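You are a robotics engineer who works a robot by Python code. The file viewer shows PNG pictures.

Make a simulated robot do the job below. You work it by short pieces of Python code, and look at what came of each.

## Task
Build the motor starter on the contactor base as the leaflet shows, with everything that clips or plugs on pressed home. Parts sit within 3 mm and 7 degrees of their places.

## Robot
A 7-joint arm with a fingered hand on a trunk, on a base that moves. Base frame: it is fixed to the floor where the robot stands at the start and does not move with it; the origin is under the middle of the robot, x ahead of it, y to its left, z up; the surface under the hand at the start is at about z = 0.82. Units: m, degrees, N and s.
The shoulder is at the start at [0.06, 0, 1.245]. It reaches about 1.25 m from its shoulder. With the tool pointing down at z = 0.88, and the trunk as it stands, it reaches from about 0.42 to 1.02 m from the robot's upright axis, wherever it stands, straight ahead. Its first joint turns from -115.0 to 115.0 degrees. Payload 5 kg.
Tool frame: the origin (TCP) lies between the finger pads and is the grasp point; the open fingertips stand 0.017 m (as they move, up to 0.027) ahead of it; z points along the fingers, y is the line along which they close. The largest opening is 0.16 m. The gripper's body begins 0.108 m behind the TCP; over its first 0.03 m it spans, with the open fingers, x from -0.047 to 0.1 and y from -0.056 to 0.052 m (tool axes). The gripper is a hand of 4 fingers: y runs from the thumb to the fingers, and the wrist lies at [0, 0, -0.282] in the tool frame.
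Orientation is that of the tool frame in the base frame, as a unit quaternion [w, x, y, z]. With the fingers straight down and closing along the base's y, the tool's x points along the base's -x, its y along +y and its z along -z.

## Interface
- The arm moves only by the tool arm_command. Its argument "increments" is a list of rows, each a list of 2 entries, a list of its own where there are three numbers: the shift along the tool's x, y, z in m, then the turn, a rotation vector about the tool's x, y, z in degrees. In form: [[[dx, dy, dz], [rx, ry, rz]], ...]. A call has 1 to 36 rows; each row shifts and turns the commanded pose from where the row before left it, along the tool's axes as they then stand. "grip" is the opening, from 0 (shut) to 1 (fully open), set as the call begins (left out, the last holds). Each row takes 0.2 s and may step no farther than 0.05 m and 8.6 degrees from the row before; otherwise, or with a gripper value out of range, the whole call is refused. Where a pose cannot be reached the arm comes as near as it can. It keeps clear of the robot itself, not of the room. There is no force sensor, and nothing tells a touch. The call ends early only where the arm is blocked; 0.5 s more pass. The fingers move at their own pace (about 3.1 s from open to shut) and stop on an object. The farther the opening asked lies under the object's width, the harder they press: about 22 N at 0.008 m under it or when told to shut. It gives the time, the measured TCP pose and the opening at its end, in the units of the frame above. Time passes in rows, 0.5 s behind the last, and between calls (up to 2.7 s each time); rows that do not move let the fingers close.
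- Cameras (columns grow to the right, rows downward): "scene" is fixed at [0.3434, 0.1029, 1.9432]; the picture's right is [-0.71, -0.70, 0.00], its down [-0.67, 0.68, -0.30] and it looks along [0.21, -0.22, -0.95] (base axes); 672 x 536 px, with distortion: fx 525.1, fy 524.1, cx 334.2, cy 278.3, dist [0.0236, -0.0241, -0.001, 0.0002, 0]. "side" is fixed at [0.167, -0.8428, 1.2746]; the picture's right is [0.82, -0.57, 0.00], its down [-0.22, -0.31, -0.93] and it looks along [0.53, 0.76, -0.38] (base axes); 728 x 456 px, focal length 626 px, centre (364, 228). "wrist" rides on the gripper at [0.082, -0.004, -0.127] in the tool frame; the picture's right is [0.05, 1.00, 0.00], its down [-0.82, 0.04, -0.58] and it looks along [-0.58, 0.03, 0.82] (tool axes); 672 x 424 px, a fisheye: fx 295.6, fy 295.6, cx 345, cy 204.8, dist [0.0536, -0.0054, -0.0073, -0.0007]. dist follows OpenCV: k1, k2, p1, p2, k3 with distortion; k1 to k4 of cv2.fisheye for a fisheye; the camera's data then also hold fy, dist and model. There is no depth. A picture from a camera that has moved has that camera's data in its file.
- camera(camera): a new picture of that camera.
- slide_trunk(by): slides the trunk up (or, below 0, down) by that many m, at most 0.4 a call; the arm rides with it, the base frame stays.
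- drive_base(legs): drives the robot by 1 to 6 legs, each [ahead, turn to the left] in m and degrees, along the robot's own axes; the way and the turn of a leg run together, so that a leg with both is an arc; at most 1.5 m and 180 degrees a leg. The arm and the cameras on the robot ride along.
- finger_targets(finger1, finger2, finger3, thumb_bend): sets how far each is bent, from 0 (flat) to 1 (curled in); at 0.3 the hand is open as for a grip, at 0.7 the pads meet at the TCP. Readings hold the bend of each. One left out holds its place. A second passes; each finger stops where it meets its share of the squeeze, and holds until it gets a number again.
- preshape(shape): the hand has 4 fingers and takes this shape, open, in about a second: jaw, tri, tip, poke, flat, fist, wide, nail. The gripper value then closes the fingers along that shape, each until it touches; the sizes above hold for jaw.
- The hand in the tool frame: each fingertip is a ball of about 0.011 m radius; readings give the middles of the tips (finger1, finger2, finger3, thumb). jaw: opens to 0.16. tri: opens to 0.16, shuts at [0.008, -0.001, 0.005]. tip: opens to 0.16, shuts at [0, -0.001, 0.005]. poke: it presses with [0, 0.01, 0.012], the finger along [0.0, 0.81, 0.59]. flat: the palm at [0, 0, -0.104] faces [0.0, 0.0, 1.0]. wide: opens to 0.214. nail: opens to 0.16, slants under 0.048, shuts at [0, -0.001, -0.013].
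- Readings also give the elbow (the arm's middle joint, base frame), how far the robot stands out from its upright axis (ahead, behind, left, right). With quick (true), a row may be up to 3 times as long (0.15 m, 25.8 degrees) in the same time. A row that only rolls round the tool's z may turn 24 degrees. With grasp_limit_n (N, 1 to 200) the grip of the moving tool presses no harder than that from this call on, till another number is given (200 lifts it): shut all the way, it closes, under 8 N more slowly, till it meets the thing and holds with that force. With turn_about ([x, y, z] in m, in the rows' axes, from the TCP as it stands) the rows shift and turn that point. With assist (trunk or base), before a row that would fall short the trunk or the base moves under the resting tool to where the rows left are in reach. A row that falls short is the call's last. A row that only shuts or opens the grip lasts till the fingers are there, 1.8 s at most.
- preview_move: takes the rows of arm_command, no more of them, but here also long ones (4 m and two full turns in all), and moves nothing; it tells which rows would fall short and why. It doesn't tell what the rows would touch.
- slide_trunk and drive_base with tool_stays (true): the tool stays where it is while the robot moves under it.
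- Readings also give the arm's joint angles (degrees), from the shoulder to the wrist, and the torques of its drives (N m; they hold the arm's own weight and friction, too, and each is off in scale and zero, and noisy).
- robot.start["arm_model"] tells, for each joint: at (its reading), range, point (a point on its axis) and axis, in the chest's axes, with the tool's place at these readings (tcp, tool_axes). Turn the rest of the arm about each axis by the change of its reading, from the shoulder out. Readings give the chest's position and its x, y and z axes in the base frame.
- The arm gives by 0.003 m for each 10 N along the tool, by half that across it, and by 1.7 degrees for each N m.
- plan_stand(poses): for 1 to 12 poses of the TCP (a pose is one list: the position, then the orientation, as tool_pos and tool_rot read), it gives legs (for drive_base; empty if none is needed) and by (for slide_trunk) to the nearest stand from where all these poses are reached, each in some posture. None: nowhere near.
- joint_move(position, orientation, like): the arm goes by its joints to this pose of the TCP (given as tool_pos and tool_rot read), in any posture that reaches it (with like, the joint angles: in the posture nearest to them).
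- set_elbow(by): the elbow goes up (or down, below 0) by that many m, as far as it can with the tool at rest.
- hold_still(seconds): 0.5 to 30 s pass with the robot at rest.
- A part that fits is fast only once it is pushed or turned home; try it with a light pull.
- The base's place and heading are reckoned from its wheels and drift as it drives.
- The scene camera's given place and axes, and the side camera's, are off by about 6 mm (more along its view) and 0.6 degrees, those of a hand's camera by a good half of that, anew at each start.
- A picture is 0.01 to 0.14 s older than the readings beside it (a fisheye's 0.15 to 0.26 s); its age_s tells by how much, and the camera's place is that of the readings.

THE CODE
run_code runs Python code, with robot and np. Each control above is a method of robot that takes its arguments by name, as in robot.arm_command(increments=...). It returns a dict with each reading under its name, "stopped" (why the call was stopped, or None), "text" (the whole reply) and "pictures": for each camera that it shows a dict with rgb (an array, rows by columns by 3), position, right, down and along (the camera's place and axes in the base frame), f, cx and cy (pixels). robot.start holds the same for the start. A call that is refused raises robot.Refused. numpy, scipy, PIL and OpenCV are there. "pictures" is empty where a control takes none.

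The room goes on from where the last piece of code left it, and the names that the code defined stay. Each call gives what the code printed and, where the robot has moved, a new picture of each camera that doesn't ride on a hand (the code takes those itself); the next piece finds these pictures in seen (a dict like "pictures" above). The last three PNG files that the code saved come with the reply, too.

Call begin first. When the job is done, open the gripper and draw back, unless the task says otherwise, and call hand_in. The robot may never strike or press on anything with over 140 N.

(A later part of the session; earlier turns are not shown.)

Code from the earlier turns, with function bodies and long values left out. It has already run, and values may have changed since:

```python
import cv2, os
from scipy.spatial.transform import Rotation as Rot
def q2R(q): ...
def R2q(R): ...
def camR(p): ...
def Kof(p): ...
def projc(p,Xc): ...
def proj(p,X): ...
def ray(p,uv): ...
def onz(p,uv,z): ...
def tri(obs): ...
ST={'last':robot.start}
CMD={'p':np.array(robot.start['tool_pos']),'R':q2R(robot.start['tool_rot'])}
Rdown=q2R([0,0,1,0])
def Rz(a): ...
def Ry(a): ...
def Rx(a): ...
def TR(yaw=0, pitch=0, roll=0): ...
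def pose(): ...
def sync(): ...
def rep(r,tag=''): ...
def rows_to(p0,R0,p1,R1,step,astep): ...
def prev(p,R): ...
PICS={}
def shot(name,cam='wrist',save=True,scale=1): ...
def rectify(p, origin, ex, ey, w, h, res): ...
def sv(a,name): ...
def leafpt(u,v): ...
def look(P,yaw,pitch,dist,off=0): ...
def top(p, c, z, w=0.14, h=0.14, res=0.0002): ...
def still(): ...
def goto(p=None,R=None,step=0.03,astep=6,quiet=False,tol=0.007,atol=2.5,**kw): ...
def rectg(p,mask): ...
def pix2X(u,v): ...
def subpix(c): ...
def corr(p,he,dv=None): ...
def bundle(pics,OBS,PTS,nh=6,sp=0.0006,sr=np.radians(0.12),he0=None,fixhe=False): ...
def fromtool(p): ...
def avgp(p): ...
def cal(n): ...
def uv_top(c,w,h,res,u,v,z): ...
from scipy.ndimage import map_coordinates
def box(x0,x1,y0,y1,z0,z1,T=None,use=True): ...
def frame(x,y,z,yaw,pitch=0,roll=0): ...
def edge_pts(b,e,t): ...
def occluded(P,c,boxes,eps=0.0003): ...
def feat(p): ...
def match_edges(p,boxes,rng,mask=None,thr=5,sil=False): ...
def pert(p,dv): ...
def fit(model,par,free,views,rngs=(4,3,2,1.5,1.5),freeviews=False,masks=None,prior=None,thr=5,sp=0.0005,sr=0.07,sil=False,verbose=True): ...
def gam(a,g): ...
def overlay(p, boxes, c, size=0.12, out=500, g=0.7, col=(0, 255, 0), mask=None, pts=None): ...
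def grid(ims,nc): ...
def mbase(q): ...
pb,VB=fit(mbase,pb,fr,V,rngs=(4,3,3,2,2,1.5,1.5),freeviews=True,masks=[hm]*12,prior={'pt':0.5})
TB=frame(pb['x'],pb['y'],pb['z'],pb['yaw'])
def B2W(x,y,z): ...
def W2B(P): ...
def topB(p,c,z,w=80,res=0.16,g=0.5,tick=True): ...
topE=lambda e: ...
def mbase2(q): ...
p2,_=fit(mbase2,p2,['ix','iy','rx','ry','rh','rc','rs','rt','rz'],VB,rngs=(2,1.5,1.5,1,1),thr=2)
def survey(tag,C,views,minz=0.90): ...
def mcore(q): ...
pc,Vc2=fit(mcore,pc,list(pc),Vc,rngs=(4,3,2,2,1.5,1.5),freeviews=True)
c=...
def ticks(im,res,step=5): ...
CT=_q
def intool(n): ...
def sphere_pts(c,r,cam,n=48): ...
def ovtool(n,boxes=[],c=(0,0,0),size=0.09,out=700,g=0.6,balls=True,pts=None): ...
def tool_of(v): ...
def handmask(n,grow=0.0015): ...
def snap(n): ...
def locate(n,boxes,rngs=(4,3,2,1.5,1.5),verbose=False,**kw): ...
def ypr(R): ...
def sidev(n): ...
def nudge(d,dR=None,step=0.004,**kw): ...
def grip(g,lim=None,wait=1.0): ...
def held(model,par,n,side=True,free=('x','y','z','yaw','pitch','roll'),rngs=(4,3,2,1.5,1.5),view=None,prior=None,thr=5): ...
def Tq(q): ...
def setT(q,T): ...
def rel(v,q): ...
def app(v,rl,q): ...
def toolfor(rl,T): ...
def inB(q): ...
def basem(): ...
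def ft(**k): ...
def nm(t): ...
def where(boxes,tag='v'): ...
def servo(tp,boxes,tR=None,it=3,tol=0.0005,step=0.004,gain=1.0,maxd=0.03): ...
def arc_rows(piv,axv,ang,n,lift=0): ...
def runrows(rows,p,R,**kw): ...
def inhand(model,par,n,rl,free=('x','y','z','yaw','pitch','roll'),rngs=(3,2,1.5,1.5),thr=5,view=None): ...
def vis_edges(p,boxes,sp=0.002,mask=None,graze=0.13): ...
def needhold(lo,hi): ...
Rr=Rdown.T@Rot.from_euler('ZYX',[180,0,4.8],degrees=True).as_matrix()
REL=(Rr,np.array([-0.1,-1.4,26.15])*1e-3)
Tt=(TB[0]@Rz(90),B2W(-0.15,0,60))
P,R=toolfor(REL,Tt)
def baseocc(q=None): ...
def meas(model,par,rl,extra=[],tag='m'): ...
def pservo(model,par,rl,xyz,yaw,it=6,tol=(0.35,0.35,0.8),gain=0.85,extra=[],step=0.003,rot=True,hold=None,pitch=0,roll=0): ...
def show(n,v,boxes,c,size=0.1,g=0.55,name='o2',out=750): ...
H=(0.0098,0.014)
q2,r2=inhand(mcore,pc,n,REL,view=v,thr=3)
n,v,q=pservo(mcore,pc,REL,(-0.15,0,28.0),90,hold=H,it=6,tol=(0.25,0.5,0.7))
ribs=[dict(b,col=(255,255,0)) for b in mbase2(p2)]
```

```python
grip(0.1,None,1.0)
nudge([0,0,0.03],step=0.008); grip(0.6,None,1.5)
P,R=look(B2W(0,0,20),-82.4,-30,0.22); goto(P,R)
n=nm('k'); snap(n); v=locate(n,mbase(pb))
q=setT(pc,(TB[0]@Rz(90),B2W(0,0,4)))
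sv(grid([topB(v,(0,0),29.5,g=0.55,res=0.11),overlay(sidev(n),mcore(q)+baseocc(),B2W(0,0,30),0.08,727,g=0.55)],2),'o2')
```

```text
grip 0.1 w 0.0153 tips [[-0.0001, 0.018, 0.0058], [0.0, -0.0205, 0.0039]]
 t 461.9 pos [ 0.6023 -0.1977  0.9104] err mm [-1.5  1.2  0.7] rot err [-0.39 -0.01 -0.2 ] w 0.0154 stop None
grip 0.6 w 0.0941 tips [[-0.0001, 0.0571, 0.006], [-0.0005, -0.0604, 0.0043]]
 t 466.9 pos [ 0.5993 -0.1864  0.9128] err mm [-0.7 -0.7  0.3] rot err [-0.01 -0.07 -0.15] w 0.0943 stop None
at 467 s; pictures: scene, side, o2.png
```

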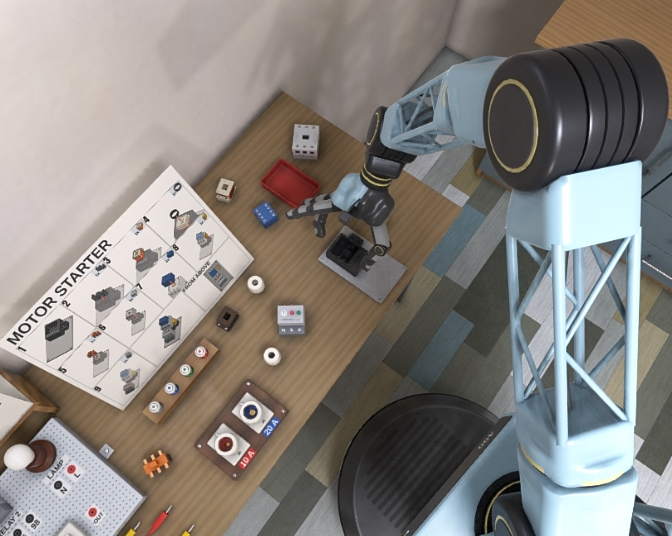

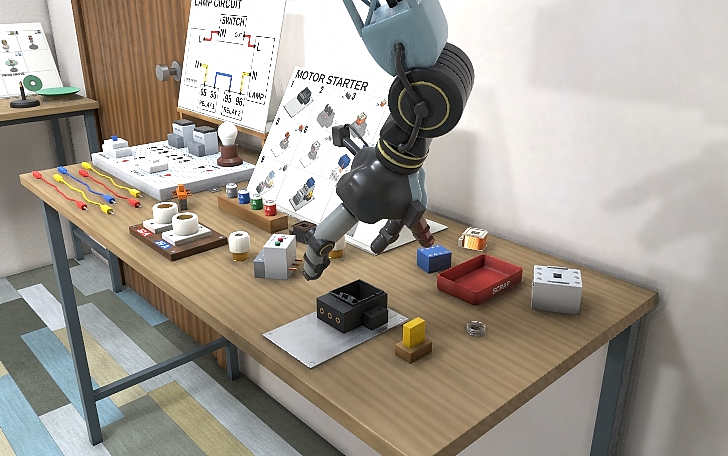

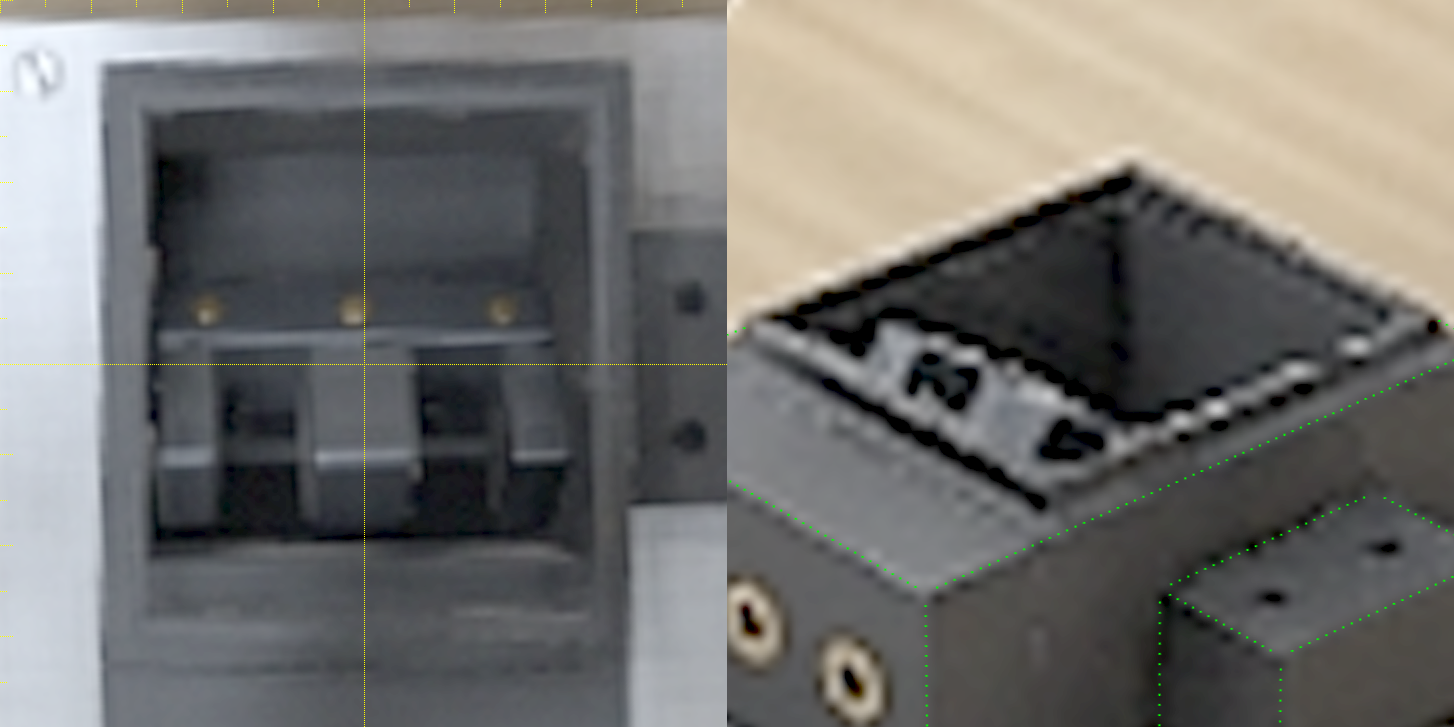

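```python
kn=[n]; C1=B2W(0,0,20)
grip(1,None,1)
for y,pt in [(-82.4,-8),(-127,-25),(-172.4,-35),(-172.4,-15),(7.6,-35),(7.6,-20)]:
    P,R=look(C1,y,pt,0.235)
    if y>0 and ypr(CMD['R'])[0]<-100: goto([0.59,-0.2,0.95],TR(-82,-15),astep=8,quiet=True)
    goto(P,R,astep=8,quiet=True); n=nm('k'); snap(n); kn.append(n)
KV=[locate(n,mbase(pb)) for n in kn]
def lean(th,dx=0,dz=0):
    t=np.radians(th); BL=np.array([-7.8*np.cos(2*t)+dx,12-7.8*np.sin(2*t)+dz]); c=BL+6.5*np.array([np.cos(t),np.sin(t)]); return c
def mlean(q):
    T=(TB[0]@Rz(q['yw'])@Ry(-q['th'])@Rz(90),B2W(q['cx'],q['cy'],q['cz'])); d=dict(pc);d['T']=T
    return mcore(d)+[dict(b,use=False) for b in mbase2(p2)]
c=lean(55); ql=dict(th=55,cx=c[0],cy=0,cz=c[1],yw=0)
ql,_=fit(mlean,ql,list(ql),KV,rngs=(3,2,2,1.5,1),thr=3); print(lean(ql['th']))
sv(grid([overlay(v,mlean(ql),C1,0.07,500,g=0.5) for v in KV[:6]],3),'o')
```

```text
grip 1 w 0.1601 tips [[-0.0007, 0.0922, 0.006], [0.0001, -0.0929, 0.0042]]
STOPPED/SHORT t: 483.0
tool_pos: [0.5919, -0.1996, 0.9441]
tool_rot: [-0.149, 0.522, 0.837, 0.067]
gripper_width: 0.1601
shape: tip
bend: [0.02, 0.3, 0.02, 0.3]
fingertips: [[0.03, 0.1242, -0.015], [0.0, 0.0902, 0.0052], [-0.0302, 0.1235, -0.0128], [0.0001, -0.0929, 0.0042]]
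joint angles: [74.8, 106.7, 100.2, 106.5, 95.8, -105.1, -172.6]
joint torques: [0.73, -49.57, 24.71, 4.36, 0.66, 0.24, 0.04]
elbow: [0.2284, -0.4535, 1.1063]
out of reach, approached as far as the arm can: row 3 (row 3: joint 7 at its end (1 is at the shoulder); short by 0.001 m and 4.0 degrees)
joints allow a turn about the tool's z of: [360.0, 0.0]
trunk travel left (down, up): [-0.6, 0.39]
robot x, y, heading: [0.0023, -0.0021, -0.2]
stands out: [0.734, 0.31, 0.35, 0.544]
chest position: [0.0012, -0.0005, 1.2446]
chest axes: [[1.0, 0.0, -0.0001], [0.0, 1.0, 0.0003], [0.0001, -0.0003, 1.0]]
Traceback (most recent call last):
  File "code47", line 7, in <module>
    goto(P,R,astep=8,quiet=True); n=nm('k'); snap(n); kn.append(n)
    ~~~~^^^^^^^^^^^^^^^^^^^^^^^^
  File "code8", line 14, in goto
    print('STOPPED/SHORT',r['text']); sync(); raise RuntimeError('stopped')
                                              ^^^^^^^^^^^^^^^^^^^^^^^^^^^^^
RuntimeError: stopped
at 483 s; pictures: scene, side
```

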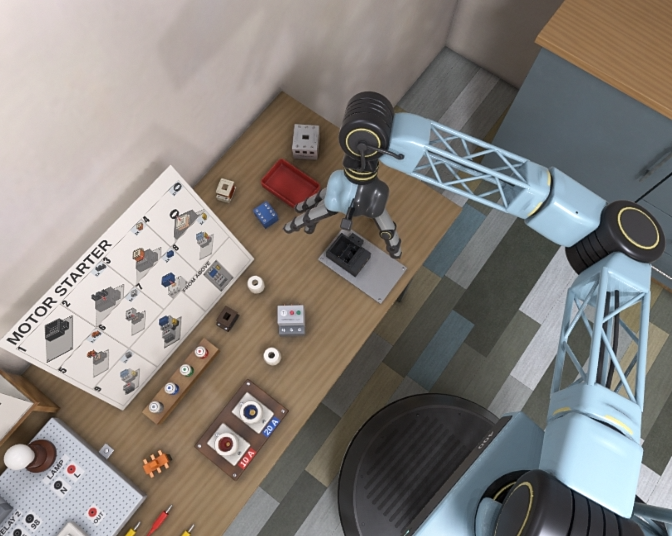

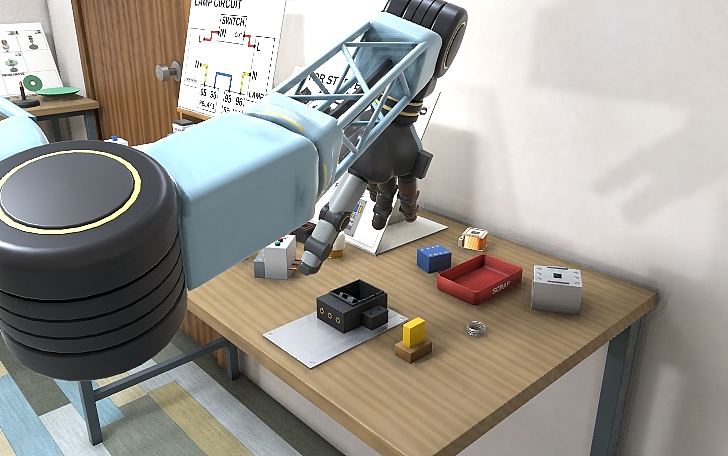

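```python
goto(CMD['p']+[0,0,0.08],Rz(-25)@CMD['R']); goto(CMD['p']+[0,0,0.14])
def jhome(p=(0.60,-0.2,1.16),R=None,like=None):
    R=TR(-40,0) if R is None else R
    r=robot.joint_move(position=list(p),orientation=R2q(R),like=like or [25,22,5,113,-3,47,-70]); ST['last']=r
    CMD['p']=np.array(p,float);CMD['R']=R; rep(r); print(r['joint angles'],r['elbow'])
jhome()
r=robot.slide_trunk(by=-0.14); ST['last']=r; print(r['text']); sync(); CMD['R']=TR(-40,0)
```

```text
t 484.4 pos [ 0.5899 -0.1993  1.0221] err mm [-2.   0.3 -2. ] rot err [-0.48  0.2  -0.4 ] w 0.1601 stop None
 t 485.9 pos [ 0.59   -0.2009  1.161 ] err mm [-1.9 -1.3 -3.1] rot err [-0.3   0.16 -0.16] w 0.1601 stop None
 t 494.9 pos [ 0.6    -0.1998  1.1598] err mm [ 0.   0.2 -0.2] rot err [-0.08 -0.22  0.12] w 0.1601 stop None
[25.8, 18.6, 6.5, 112.7, -2.7, 48.6, -68.0] [0.2438, -0.0803, 1.7133]
t: 497.2
tool_pos: [0.5999, -0.1998, 1.022]
tool_rot: [0.002, 0.341, 0.94, 0.0]
gripper_width: 0.1601
shape: tip
bend: [0.02, 0.3, 0.02, 0.3]
fingertips: [[0.03, 0.1242, -0.015], [0.0, 0.0902, 0.0052], [-0.0302, 0.1235, -0.0128], [0.0001, -0.0929, 0.0042]]
joint angles: [24.5, 18.7, 4.9, 112.6, -2.0, 48.6, -68.6]
joint torques: [0.82, -38.49, 2.03, -11.13, 0.2, 0.08, 0.04]
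elbow: [0.2437, -0.0818, 1.5747]
trunk travel left (down, up): [-0.468, 0.522]
robot x, y, heading: [0.0023, -0.0021, -0.2]
stands out: [0.72, 0.31, 0.35, 0.35]
chest position: [-0.0004, -0.0001, 1.1138]
chest axes: [[1.0, 0.0, -0.0002], [0.0, 1.0, 0.0], [0.0002, 0.0, 1.0]]
at 497 s; pictures: scene, side
```

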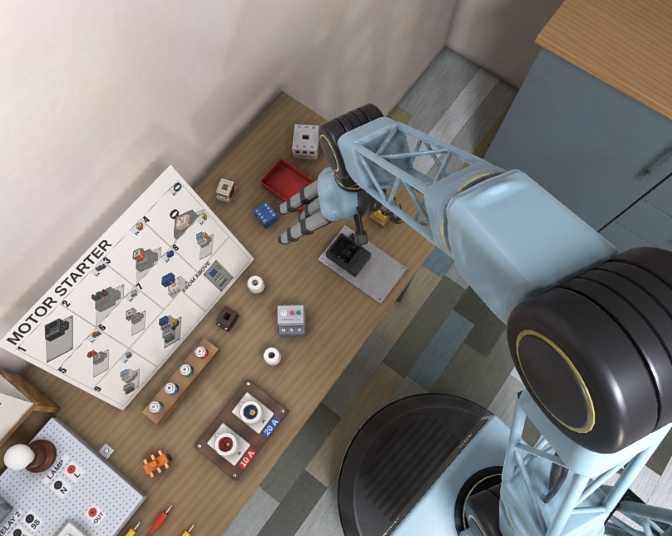

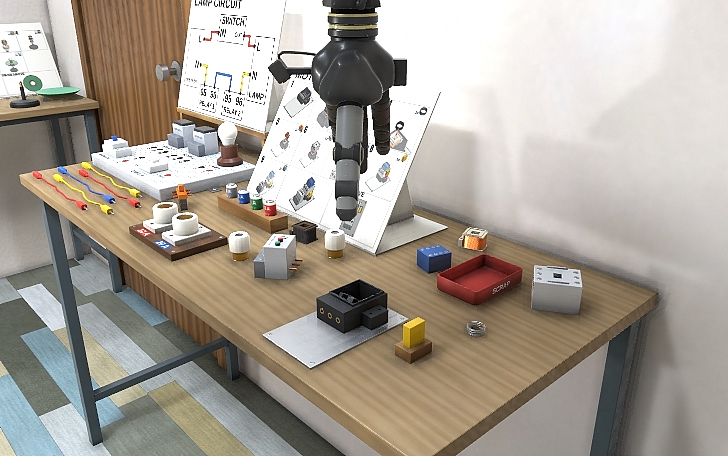

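```python
for y,pt in [(7.6,-35),(7.6,-20)]:
    P,R=look(C1,y,pt,0.235)
    goto(P,R,astep=8,quiet=True); n=nm('k'); snap(n); kn.append(n)
print(ST['last']['joint angles'])
KV=[locate(n,mbase(pb)) for n in kn]
def lean(th,dx=0,dz=0):
    t=np.radians(th); BL=np.array([-7.8*np.cos(2*t)+dx,12-7.8*np.sin(2*t)+dz]); c=BL+6.5*np.array([np.cos(t),np.sin(t)]); return c
def mlean(q):
    T=(TB[0]@Rz(q['yw'])@Ry(-q['th'])@Rz(90),B2W(q['cx'],q['cy'],q['cz'])); d=dict(pc);d['T']=T
    return mcore(d)+[dict(b,use=False) for b in mbase2(p2)]
c=lean(55); ql=dict(th=55,cx=c[0],cy=0,cz=c[1],yw=0)
ql,_=fit(mlean,ql,list(ql),KV,rngs=(3,2,2,1.5,1),thr=3); print(lean(ql['th']),len(KV))
sv(grid([overlay(v,mlean(ql),C1,0.07,500,g=0.5) for v in KV[:4]+KV[-2:]],3),'o')
```

```text
[26.5, 33.8, 11.9, 106.5, -16.8, 60.1, -102.1]
n 723 med|r| 0.34 th=56.20(0.39) cx=6.23(0.08) cy=-0.20(0.06) cz=10.42(0.17) yw=-0.26(0.18)
[ 6.5877 10.1894] 7
at 502 s; pictures: scene, side, o.png
```

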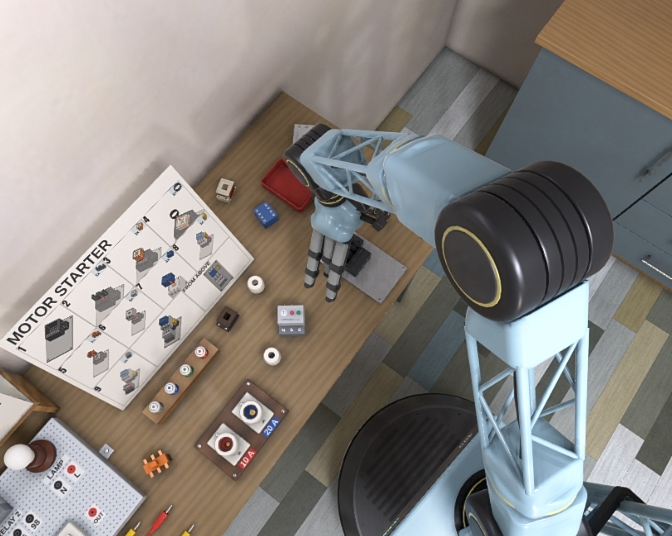

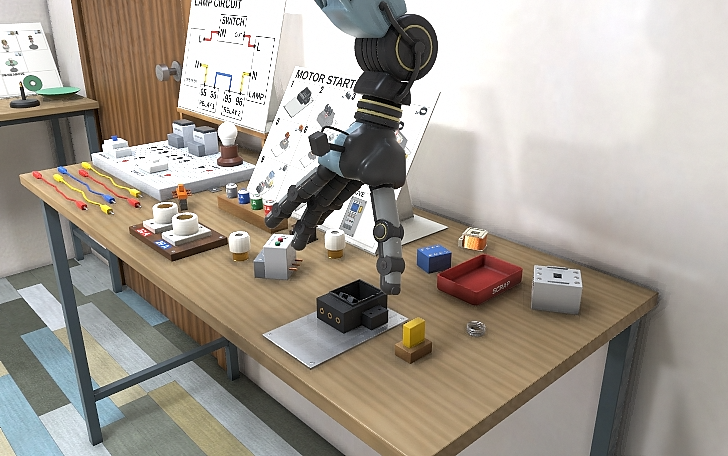

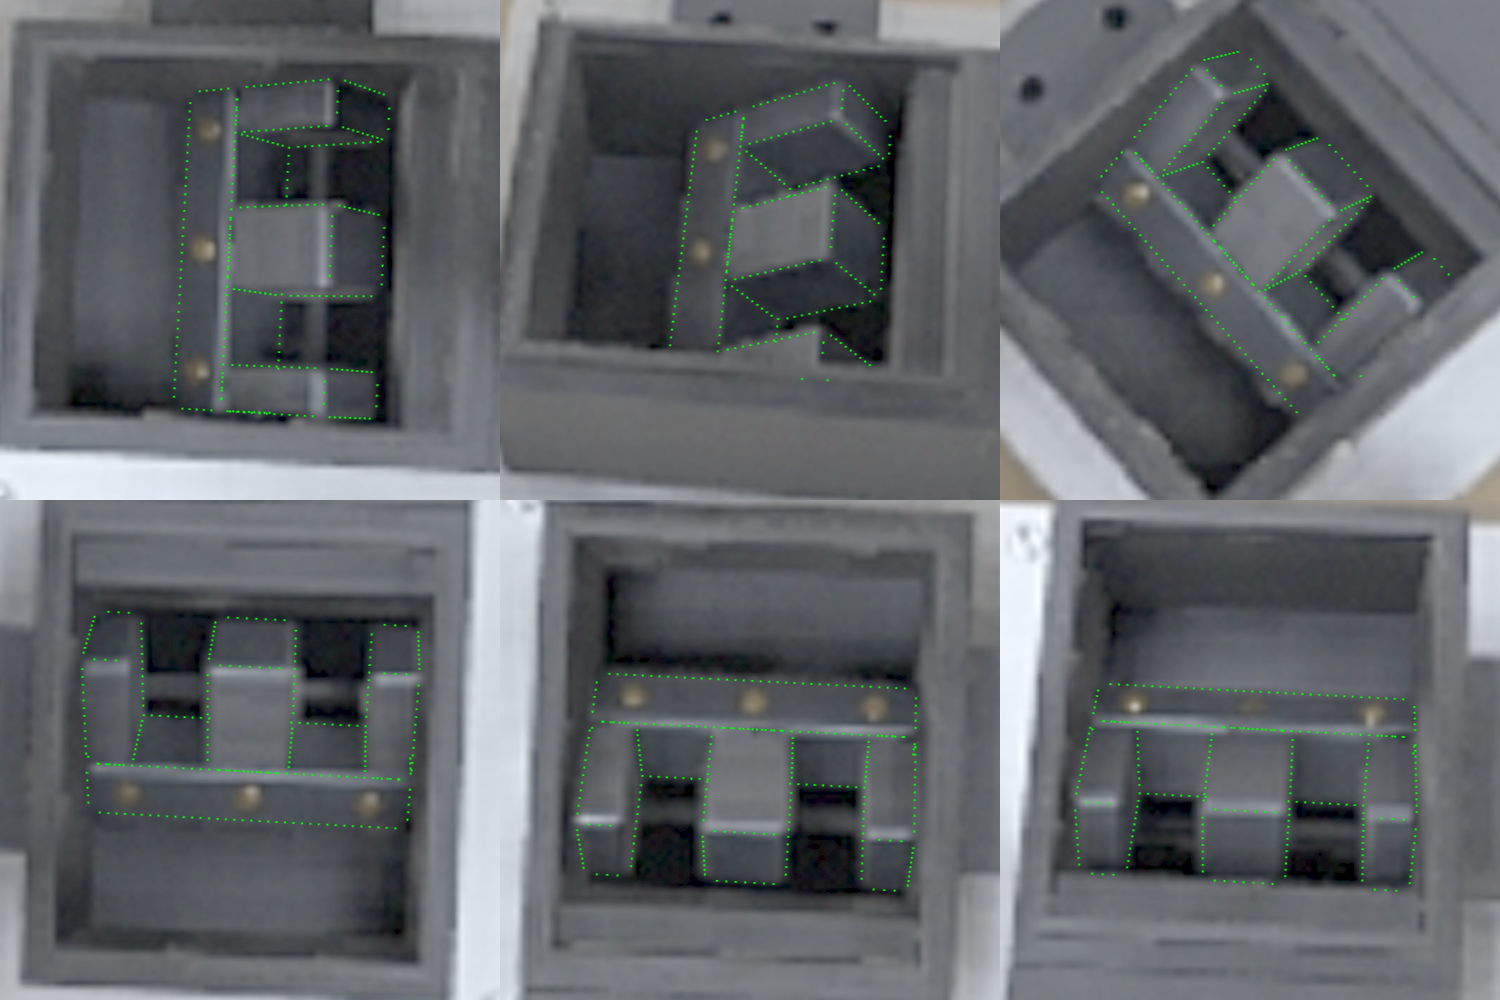

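```python
goto([0.56,-0.3,1.05],TR(-60,0),astep=8); goto([0.375,-0.545,1.17],TR(-125,0),astep=8); print(ST['last']['joint angles'],ST['last']['elbow'])
r=robot.preshape(shape='poke'); ST['last']=robot.hold_still(seconds=5); print(ST['last']['fingertips'],ST['last']['bend'])
shot('p_poke','side',save=False); shot('pw_poke',save=False)
robot.finger_targets(finger1=0,finger2=1,finger3=1,thumb_bend=0.3); ST['last']=robot.hold_still(seconds=10); print(ST['last']['fingertips'],ST['last']['bend'])
shot('p_f1','side',save=False); shot('pw_f1',save=False)
ims=[]
for n,x in (('p_poke',0),('p_f1',0.03)):
    p=PICS[n];P,R=p['tool']
    ims.append(np.hstack([ticks(gam(rectify(p,P+R@np.array([x,0.05,-0.03]),R[:,1],R[:,2],0.2101,0.1273,0.0003),0.7),0.3,10),PICS[n.replace('p_','pw_')]['rgb']]))
sv(grid(ims,1),'o')
```

```text
t 504.0 pos [ 0.5628 -0.3031  1.0476] err mm [ 2.8 -3.1 -2.4] rot err [-0.11 -0.2   0.16] w 0.1601 stop None
 t 507.0 pos [ 0.3746 -0.5466  1.1704] err mm [-0.4 -1.6  0.4] rot err [-0.15  0.05 -0.13] w 0.1601 stop None
[44.9, 17.6, -18.9, 94.7, 5.9, 68.7, -30.1] [0.1823, -0.1444, 1.5788]
[[0.0304, 0.0141, -0.0393], [-0.0005, 0.0141, -0.0396], [-0.0301, 0.0149, -0.0399], [0.0003, 0.0001, 0.0042]] [0.81, 0.81, 0.81, 0.35]
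[[0.0305, 0.1265, -0.0168], [0.0, -0.0247, -0.0519], [-0.03, -0.0251, -0.0522], [0.0004, -0.0929, 0.0047]] [0.0, 1.0, 1.0, 0.22]
at 525 s; pictures: scene, side, o.png
```

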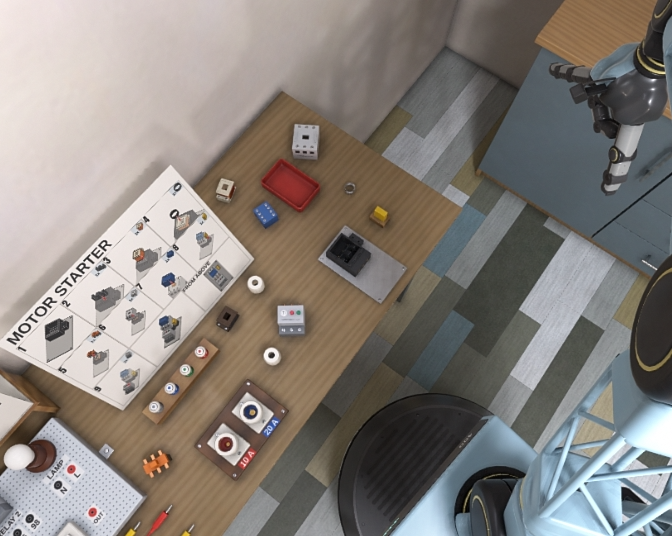

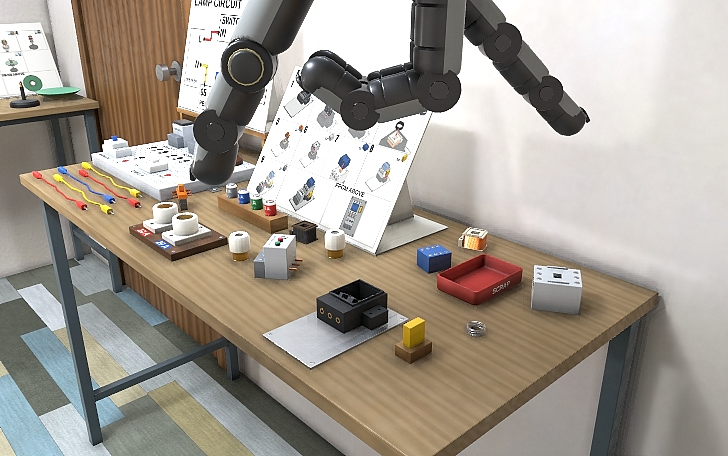

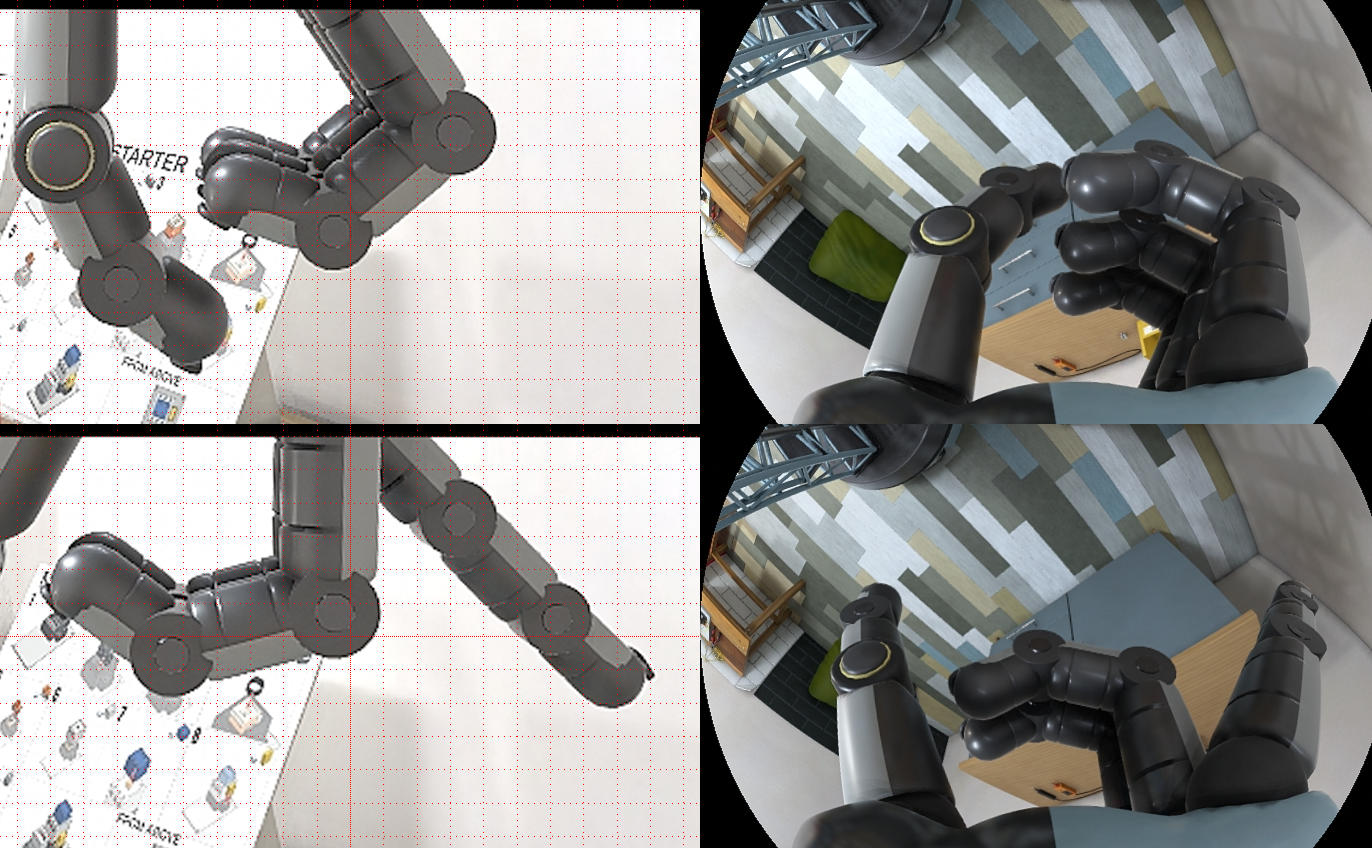

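```python
ims=[]
for b in (0.3,0.38):
    robot.finger_targets(finger1=b); ST['last']=robot.hold_still(seconds=3); print(ST['last']['fingertips'],ST['last']['bend'])
    n='p_f%d'%(b*100); shot(n,'side',save=False); p=PICS[n];P,R=p['tool']
    ims.append(ticks(gam(rectify(p,P+R@np.array([0.03,0.08,-0.02]),R[:,1],R[:,2],0.1001,0.1001,0.00014),0.7),0.14,5))
sv(grid(ims,2),'o')
```

```text
[[0.0298, 0.0911, 0.0057], [0.0, -0.0247, -0.0519], [-0.03, -0.0251, -0.0522], [0.0004, -0.0929, 0.0047]] [0.3, 1.0, 1.0, 0.22]
[[0.0305, 0.0755, 0.006], [0.0, -0.0247, -0.0519], [-0.03, -0.0251, -0.0522], [0.0004, -0.0929, 0.0047]] [0.38, 1.0, 1.0, 0.22]
at 533 s; pictures: scene, side, o.png
```

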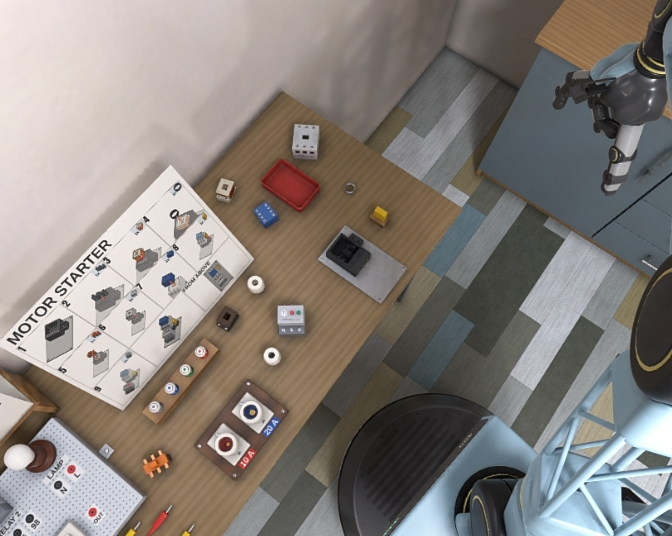

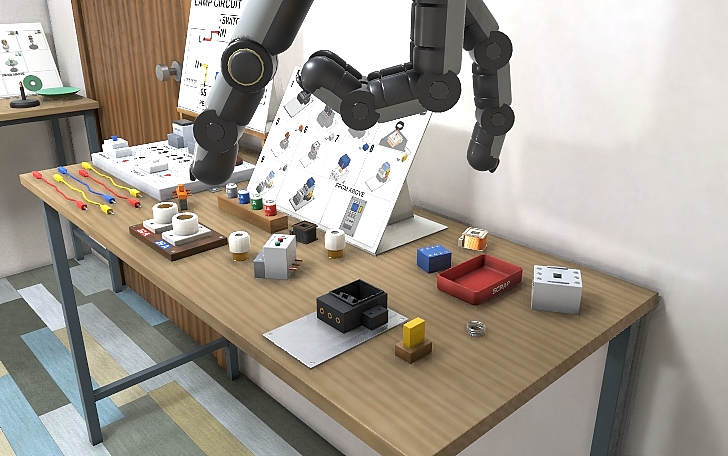

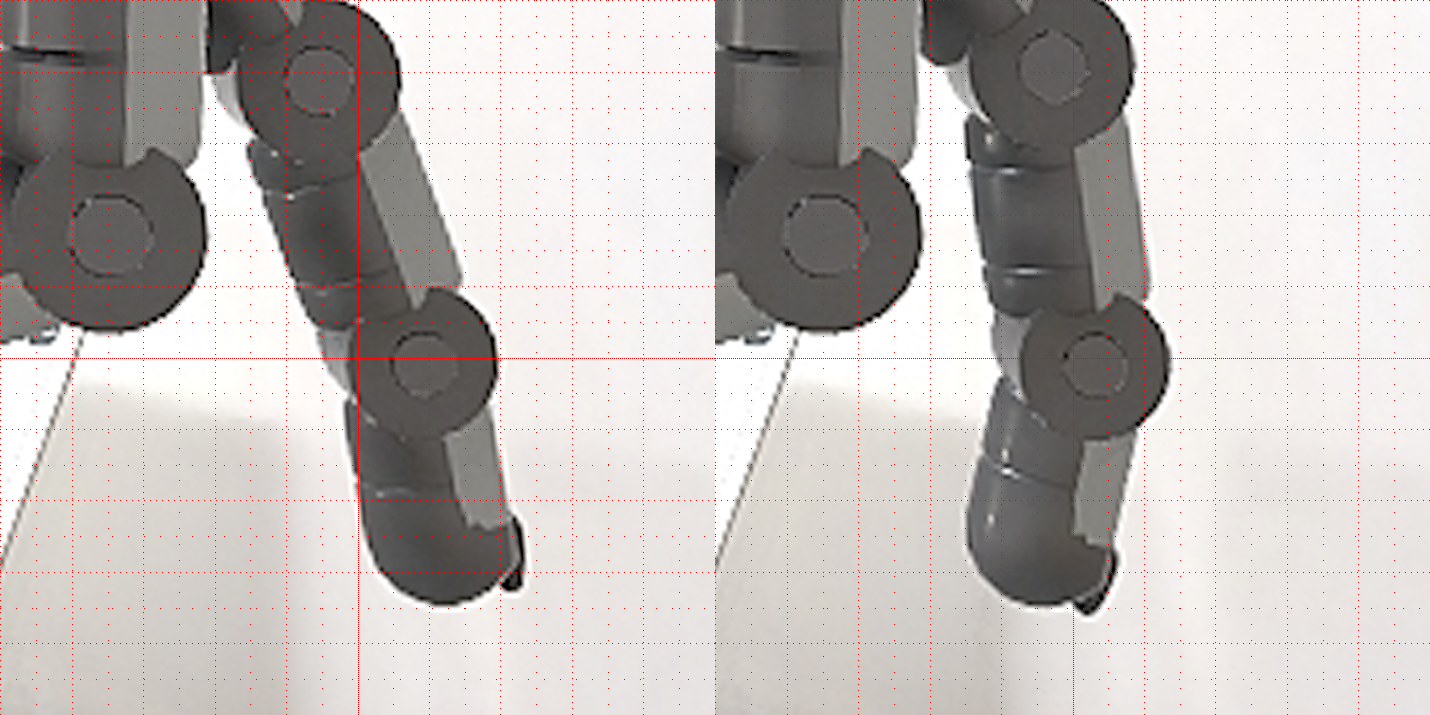

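```python
robot.finger_targets(thumb_bend=0.7); ST['last']=robot.hold_still(seconds=4); print(ST['last']['fingertips'],ST['last']['bend'])
_hm0=handmask
def handmask(n,grow=0.0015):
    T=PICS[n]['tips']; m=np.zeros((424,672),np.uint8); m[372:]=1; m[:,:25]=1;m[:,-25:]=1
    for i,t in enumerate(T):
        s=1 if i<3 else -1; r0=0.0105 if i<3 else 0.0125; y=abs(t[1]); x=t[0]
        if i<3 and t[2]<-0.04: j1=np.array([x,-0.003,-0.025]); j2=np.array([x,0.045,-0.037])
        else:
            nail=t[2]<-0.006 and y<0.06
            a=np.radians(np.interp(y,[0.015,0.035,0.075,0.091,0.125],[50,42,13,-8,-45]) if i<3 else np.interp(y,[0.015,0.037,0.093],[38,27,-18]))
            j1=t+(np.array([0,s*0.025,-0.005]) if nail else 0.026*np.array([0,s*np.sin(a),-np.cos(a)]))
            j2=np.array([x,np.interp(y,[0.015,0.075,0.125],[0.056,0.076,0.082]),np.interp(y,[0.015,0.075,0.125],[-0.048,-0.061,-0.066])]) if i<3 else np.array([x,-np.interp(y,[0.015,0.093],[0.056,0.07]),-0.05])
            if nail: j2=j2+np.array([0,s*0.012,-0.006])
        j3=np.array([x,s*0.038,-0.105])
        for a,b,ra,rb in ((t,j1,r0,r0+0.003),(j1,j2,r0+0.003,r0+0.006),(j2,j3,r0+0.006,r0+0.006)):
            for u in np.linspace(0,1,8):
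                cv2.fillConvexPoly(m,proj(CT,sphere_pts(a+(b-a)*u,ra+(rb-ra)*u+grow,CT['position'],20)).round().astype(np.int32),1)
    return m
F1=np.array([0.030,0.0755,0.006]); Rp=TR(75,0)
NC=F1+np.array([0.0043,0.0067,0.0117])
print((Rp@(NC-F1))@TB[0])
goto([0.58,-0.28,1.06],TR(-40,0),astep=8); goto([0.66,-0.2,1.0],TR(20,0),astep=8)
Pp=B2W(7.5,0,65)-Rp@NC; print(Pp); prev(Pp,Rp)
goto(Pp,Rp); print(ST['last']['joint angles'],ST['last']['elbow'])
n,v,P,R=where(mbase(pb)); print(W2B(P+R@NC),ypr(R),(P-tool_of(cal(n))[0])*1000)
m=handmask(n); a=PICS[n]['rgb'].copy(); a[m>0,0]=200; sv(a,'m')
sv(grid([overlay(v,mlean(ql)+mbase(pb),B2W(0,0,35),0.12,750,g=0.55,pts=[P+R@NC,P+R@F1]),overlay(sidev(n),mlean(ql)+mbase(pb),B2W(0,0,45),0.12,750,g=0.55,pts=[P+R@NC,P+R@F1])],2),'o2')
```

```text
[[0.0305, 0.0755, 0.006], [0.0006, -0.0236, -0.0507], [-0.03, -0.0251, -0.0522], [-0.0002, -0.0421, 0.0155]] [0.38, 0.99, 1.0, 0.31]
[-0.0078 -0.0014 -0.0117]
 t 541.3 pos [ 0.5826 -0.2821  1.0588] err mm [ 2.6 -2.1 -1.2] rot err [-0.28  0.23  0.12] w 0.1056 stop None
 t 543.4 pos [ 0.6623 -0.2012  0.9991] err mm [ 2.3 -1.2 -0.9] rot err [-0.02  0.11 -0.3 ] w 0.1055 stop None
[ 0.6999 -0.1851  0.9072]
every row is in reach
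fingertips at the last pose, as now bent (base frame): [[0.62, -0.195, 0.899], [0.722, -0.192, 0.956], [0.732, -0.163, 0.957], [0.741, -0.196, 0.89]]
 t 545.9 pos [ 0.7011 -0.1875  0.9038] err mm [ 1.2 -2.4 -3.4] rot err [0.18 0.14 0.05] w 0.1055 stop None
[36.4, 38.5, 27.1, 102.1, -23.2, 45.2, -162.7] [0.3456, -0.1859, 1.4817]
[ 8.1763 -1.1725 60.8665] [74.8743  0.3909  0.1128] [-0.1659  0.1105 -0.8492]
at 546 s; pictures: scene, side, m.png, o2.png
```

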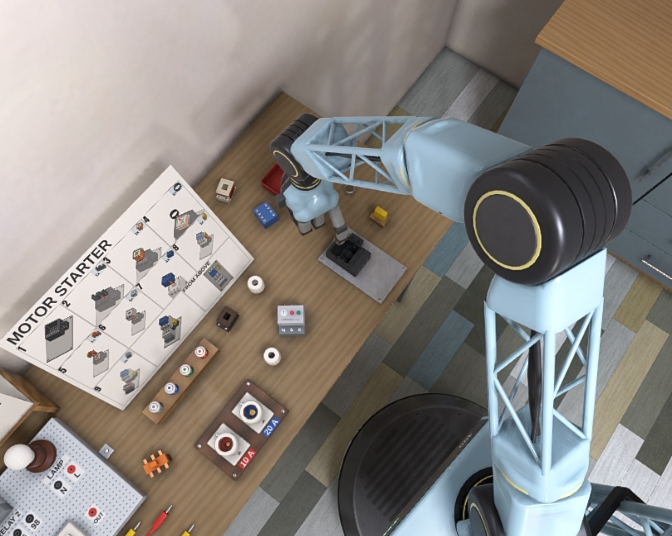

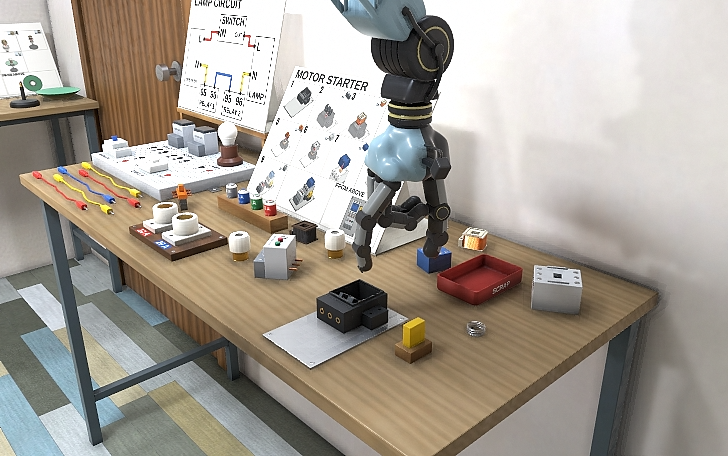

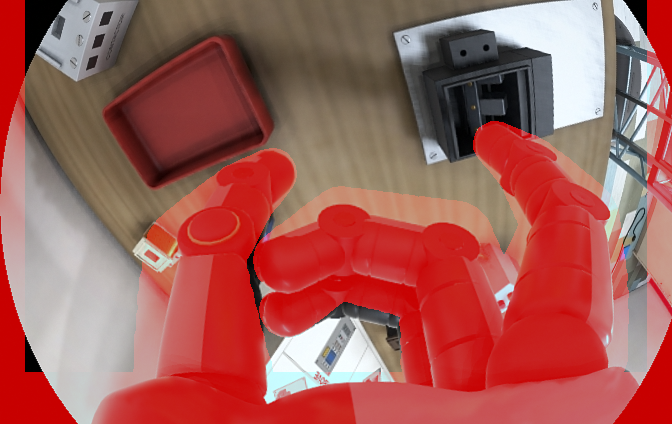

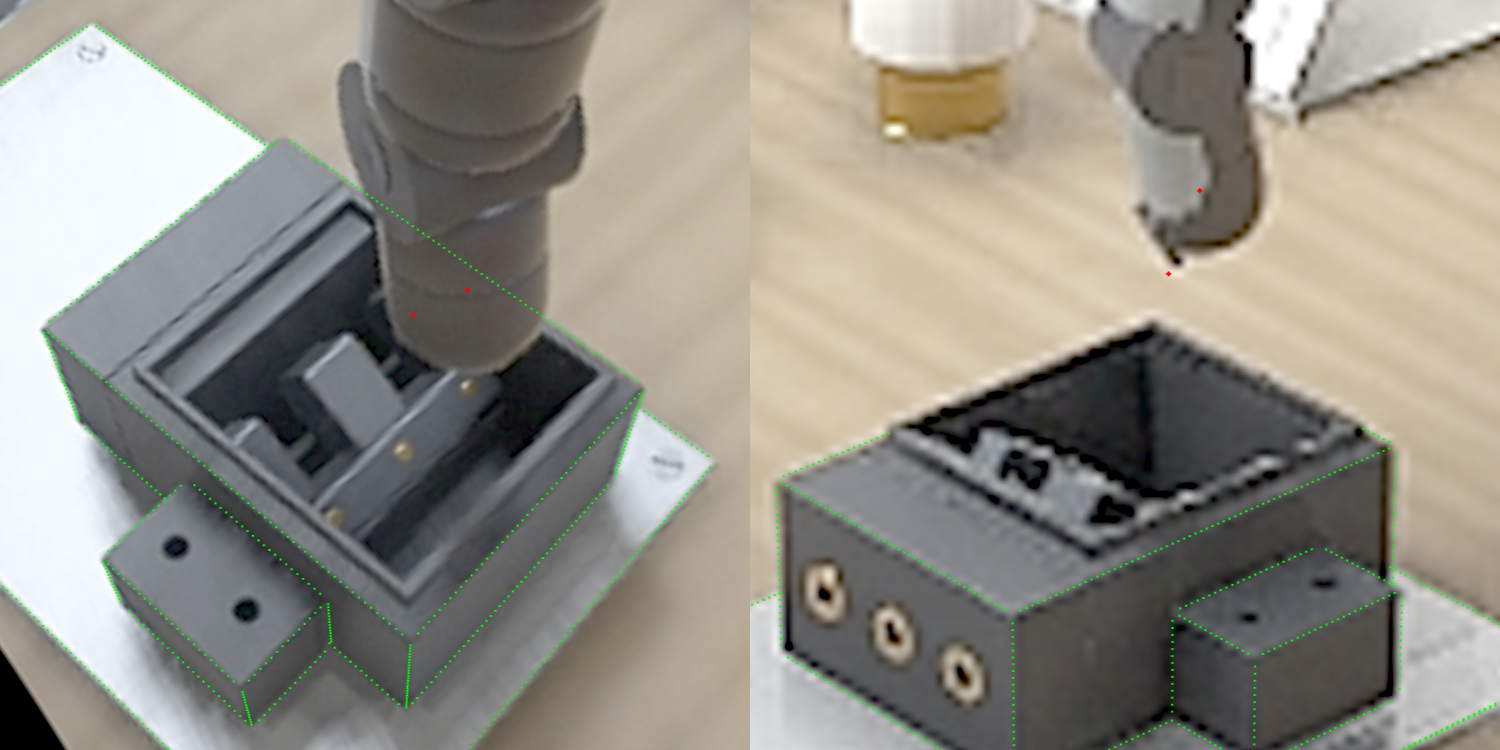

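```python
robot.finger_targets(thumb_bend=0.0); ST['last']=robot.hold_still(seconds=5); print(ST['last']['fingertips'],ST['last']['bend'])
Tt=np.array(ST['last']['fingertips']); Pend=B2W(5.5,0,13)-Rp@NC; print(Tt@Rp.T+Pend)
assert (Tt@Rp.T+Pend)[3,2]>0.862
NC=F1+np.array([0.003,0.0065,0.0115])
cav=[dict(b,use=False) for b in mbase2(p2)]
def mlean(q):
    T=(TB[0]@Rz(q['yw'])@Ry(-q['th'])@Rz(90),B2W(q['cx'],q['cy'],q['cz'])); d=dict(pc);d['T']=T
    return mcore(d)+cav
def nailto(x,y,z,it=2,tol=0.5,step=0.002,gain=0.9):
    for i in range(it+1):
        n,v,P,R=where(mbase(pb)); tip=np.array(ST['last']['fingertips'][0]); N=W2B(P+R@NC); d=np.array([x,y,z])-N
        print('  nail (rigid)',N.round(1),'finger dev',((tip-F1)*1000).round(1))
        if i==it or abs(d).max()<tol: break
        nudge(TB[0]@d*1e-3*(gain if np.linalg.norm(d)<3 else 1),step=step,quiet=True)
    return n,v,P,R
nailto(7.3,0,40,it=1,step=0.006)
n,v,P,R=nailto(7.3,0,22,it=3,step=0.004)
sv(grid([overlay(v,mlean(ql),B2W(0,0,25),0.08,750,g=0.5,pts=[P+R@NC,P+R@F1]),overlay(sidev(n),mlean(ql),B2W(0,0,35),0.08,750,g=0.5,pts=[P+R@NC,P+R@F1])],2),'o2')
```

```text
[[0.0305, 0.0755, 0.006], [0.0, -0.0256, -0.0521], [-0.03, -0.0251, -0.0522], [-0.0001, -0.1178, -0.0123]] [0.38, 1.0, 1.0, 0.28]
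[[ 0.6171 -0.1952  0.8492]
 [ 0.7227 -0.192   0.9073]
 [ 0.73   -0.1628  0.9074]
 [ 0.8118 -0.2157  0.8675]]
  nail (rigid) [ 8.9  0.  61.1] finger dev [0.5 0.  0. ]
  nail (rigid) [ 6.8 -0.4 40.5] finger dev [0.5 0.  0. ]
  nail (rigid) [ 6.8 -0.4 40.5] finger dev [0.5 0.  0. ]
  nail (rigid) [ 8.3  0.4 22.6] finger dev [0.5 0.  0. ]
  nail (rigid) [ 7.6 -0.2 22.5] finger dev [0.5 0.  0. ]
at 558 s; pictures: scene, side, o2.png
```

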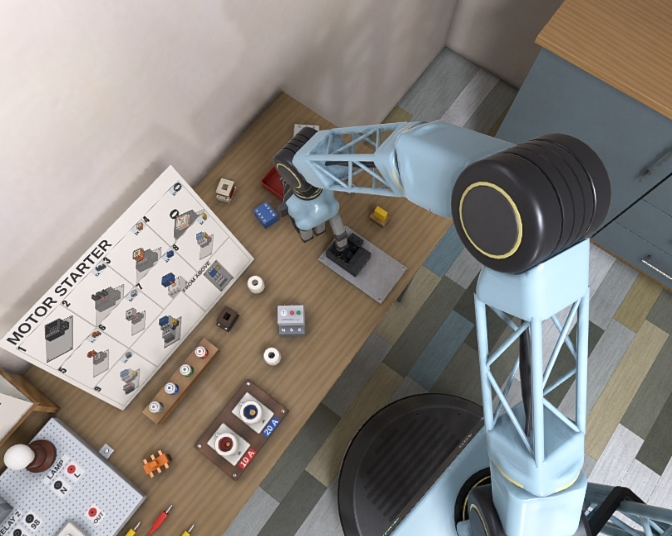

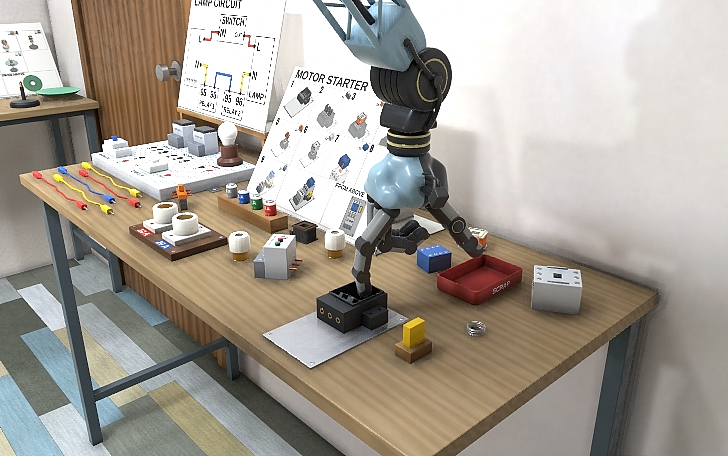

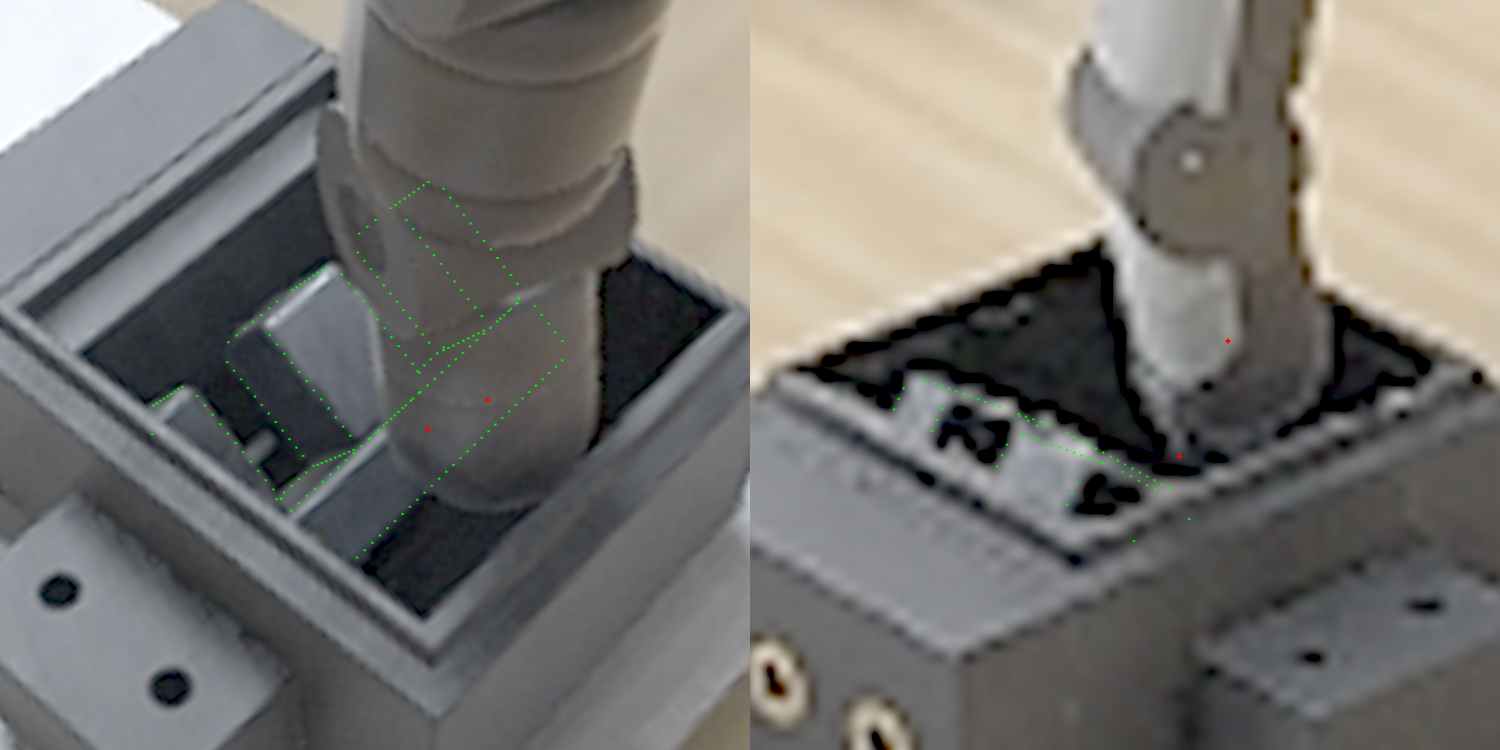

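```python
def leanpose(th):
    t=np.radians(th); xn,xf=-8.0,7.3; W=xf-xn; xc=(xn+xf)/2
    if W*np.cos(t)<=13: BL=np.array([xc-W/2*np.cos(2*t),12.1-W/2*np.sin(2*t)])
    else:
        s=min(8/np.cos(t),(13*np.cos(t)-W)/(-np.sin(t)+1e-9) if 13*np.cos(t)<W else 99) if t>0.01 else 8
        s=max(s,W*np.sin(t)) if s<W*np.sin(t) else s
        BL=np.array([xn+s*np.sin(t),12.1-s*np.cos(t)])
    return BL+6.5*np.array([np.cos(t),np.sin(t)])
def edge_score(v,boxes,mask):
    F=feat(v); tot=0;cnt=0
    for bi,e,t,sil in vis_edges(v,boxes,sp=0.001,mask=mask):
        b=boxes[bi]; uv=proj(v,edge_pts(b,e,t)); d=proj(v,edge_pts(b,e,t+0.01))-uv; d/=np.linalg.norm(d,axis=1)[:,None]+1e-12; nn=np.c_[-d[:,1],d[:,0]]
        a=np.stack([map_coordinates(F[...,c],(uv+nn*0.7).T[::-1],order=1)-map_coordinates(F[...,c],(uv-nn*0.7).T[::-1],order=1) for c in range(3)],1)
        tot+=np.minimum(np.linalg.norm(a,axis=1)/1.73,15).sum(); cnt+=len(t)
    return tot/(cnt+10)
def tilt(n,v):
    m=handmask(n); sc=[]
    ths=np.arange(0,66,1.5)
    for th in ths:
        c=leanpose(th); sc.append(edge_score(v,mlean(dict(th=th,cx=c[0],cy=-0.2,cz=c[1],yw=0)),m))
    th=ths[int(np.argmax(sc))]; c=leanpose(th); q=dict(th=th,cx=c[0],cy=-0.2,cz=c[1],yw=0); print('  tilt',th,'score',round(max(sc),1)); return q
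ims=[]
for (x,z) in [(7.4,18.5),(7.3,16.8),(7.0,15.3)]:
    n,v,P,R=nailto(x,0,z,it=1,step=0.001); ql=tilt(n,v)
    ims.append(overlay(v,mlean(ql),B2W(0,0,25),0.07,500,g=0.5,pts=[P+R@NC])); ims.append(overlay(sidev(n),mlean(ql),B2W(0,0,32),0.07,500,g=0.5))
sv(grid(ims[::2]+ims[1::2],3),'o2')
```

```text
nail (rigid) [ 7.6 -0.2 22.5] finger dev [0.5 0.  0. ]
  nail (rigid) [ 6.6 -0.  18.2] finger dev [0.5 0.  0. ]
  tilt 54.0 score 10.4
  nail (rigid) [ 6.6  0.  18.3] finger dev [0.5 0.  0. ]
  nail (rigid) [ 7.1  1.3 17. ] finger dev [ 0.2 -1.9  0.1]
  tilt 51.0 score 10.6
  nail (rigid) [ 7.1  1.3 17. ] finger dev [ 0.2 -1.9  0.1]
  nail (rigid) [ 7.6 -1.3 15.5] finger dev [ 0.2 -1.9  0.1]
  tilt 48.0 score 10.4
at 564 s; pictures: scene, side, o2.png
```

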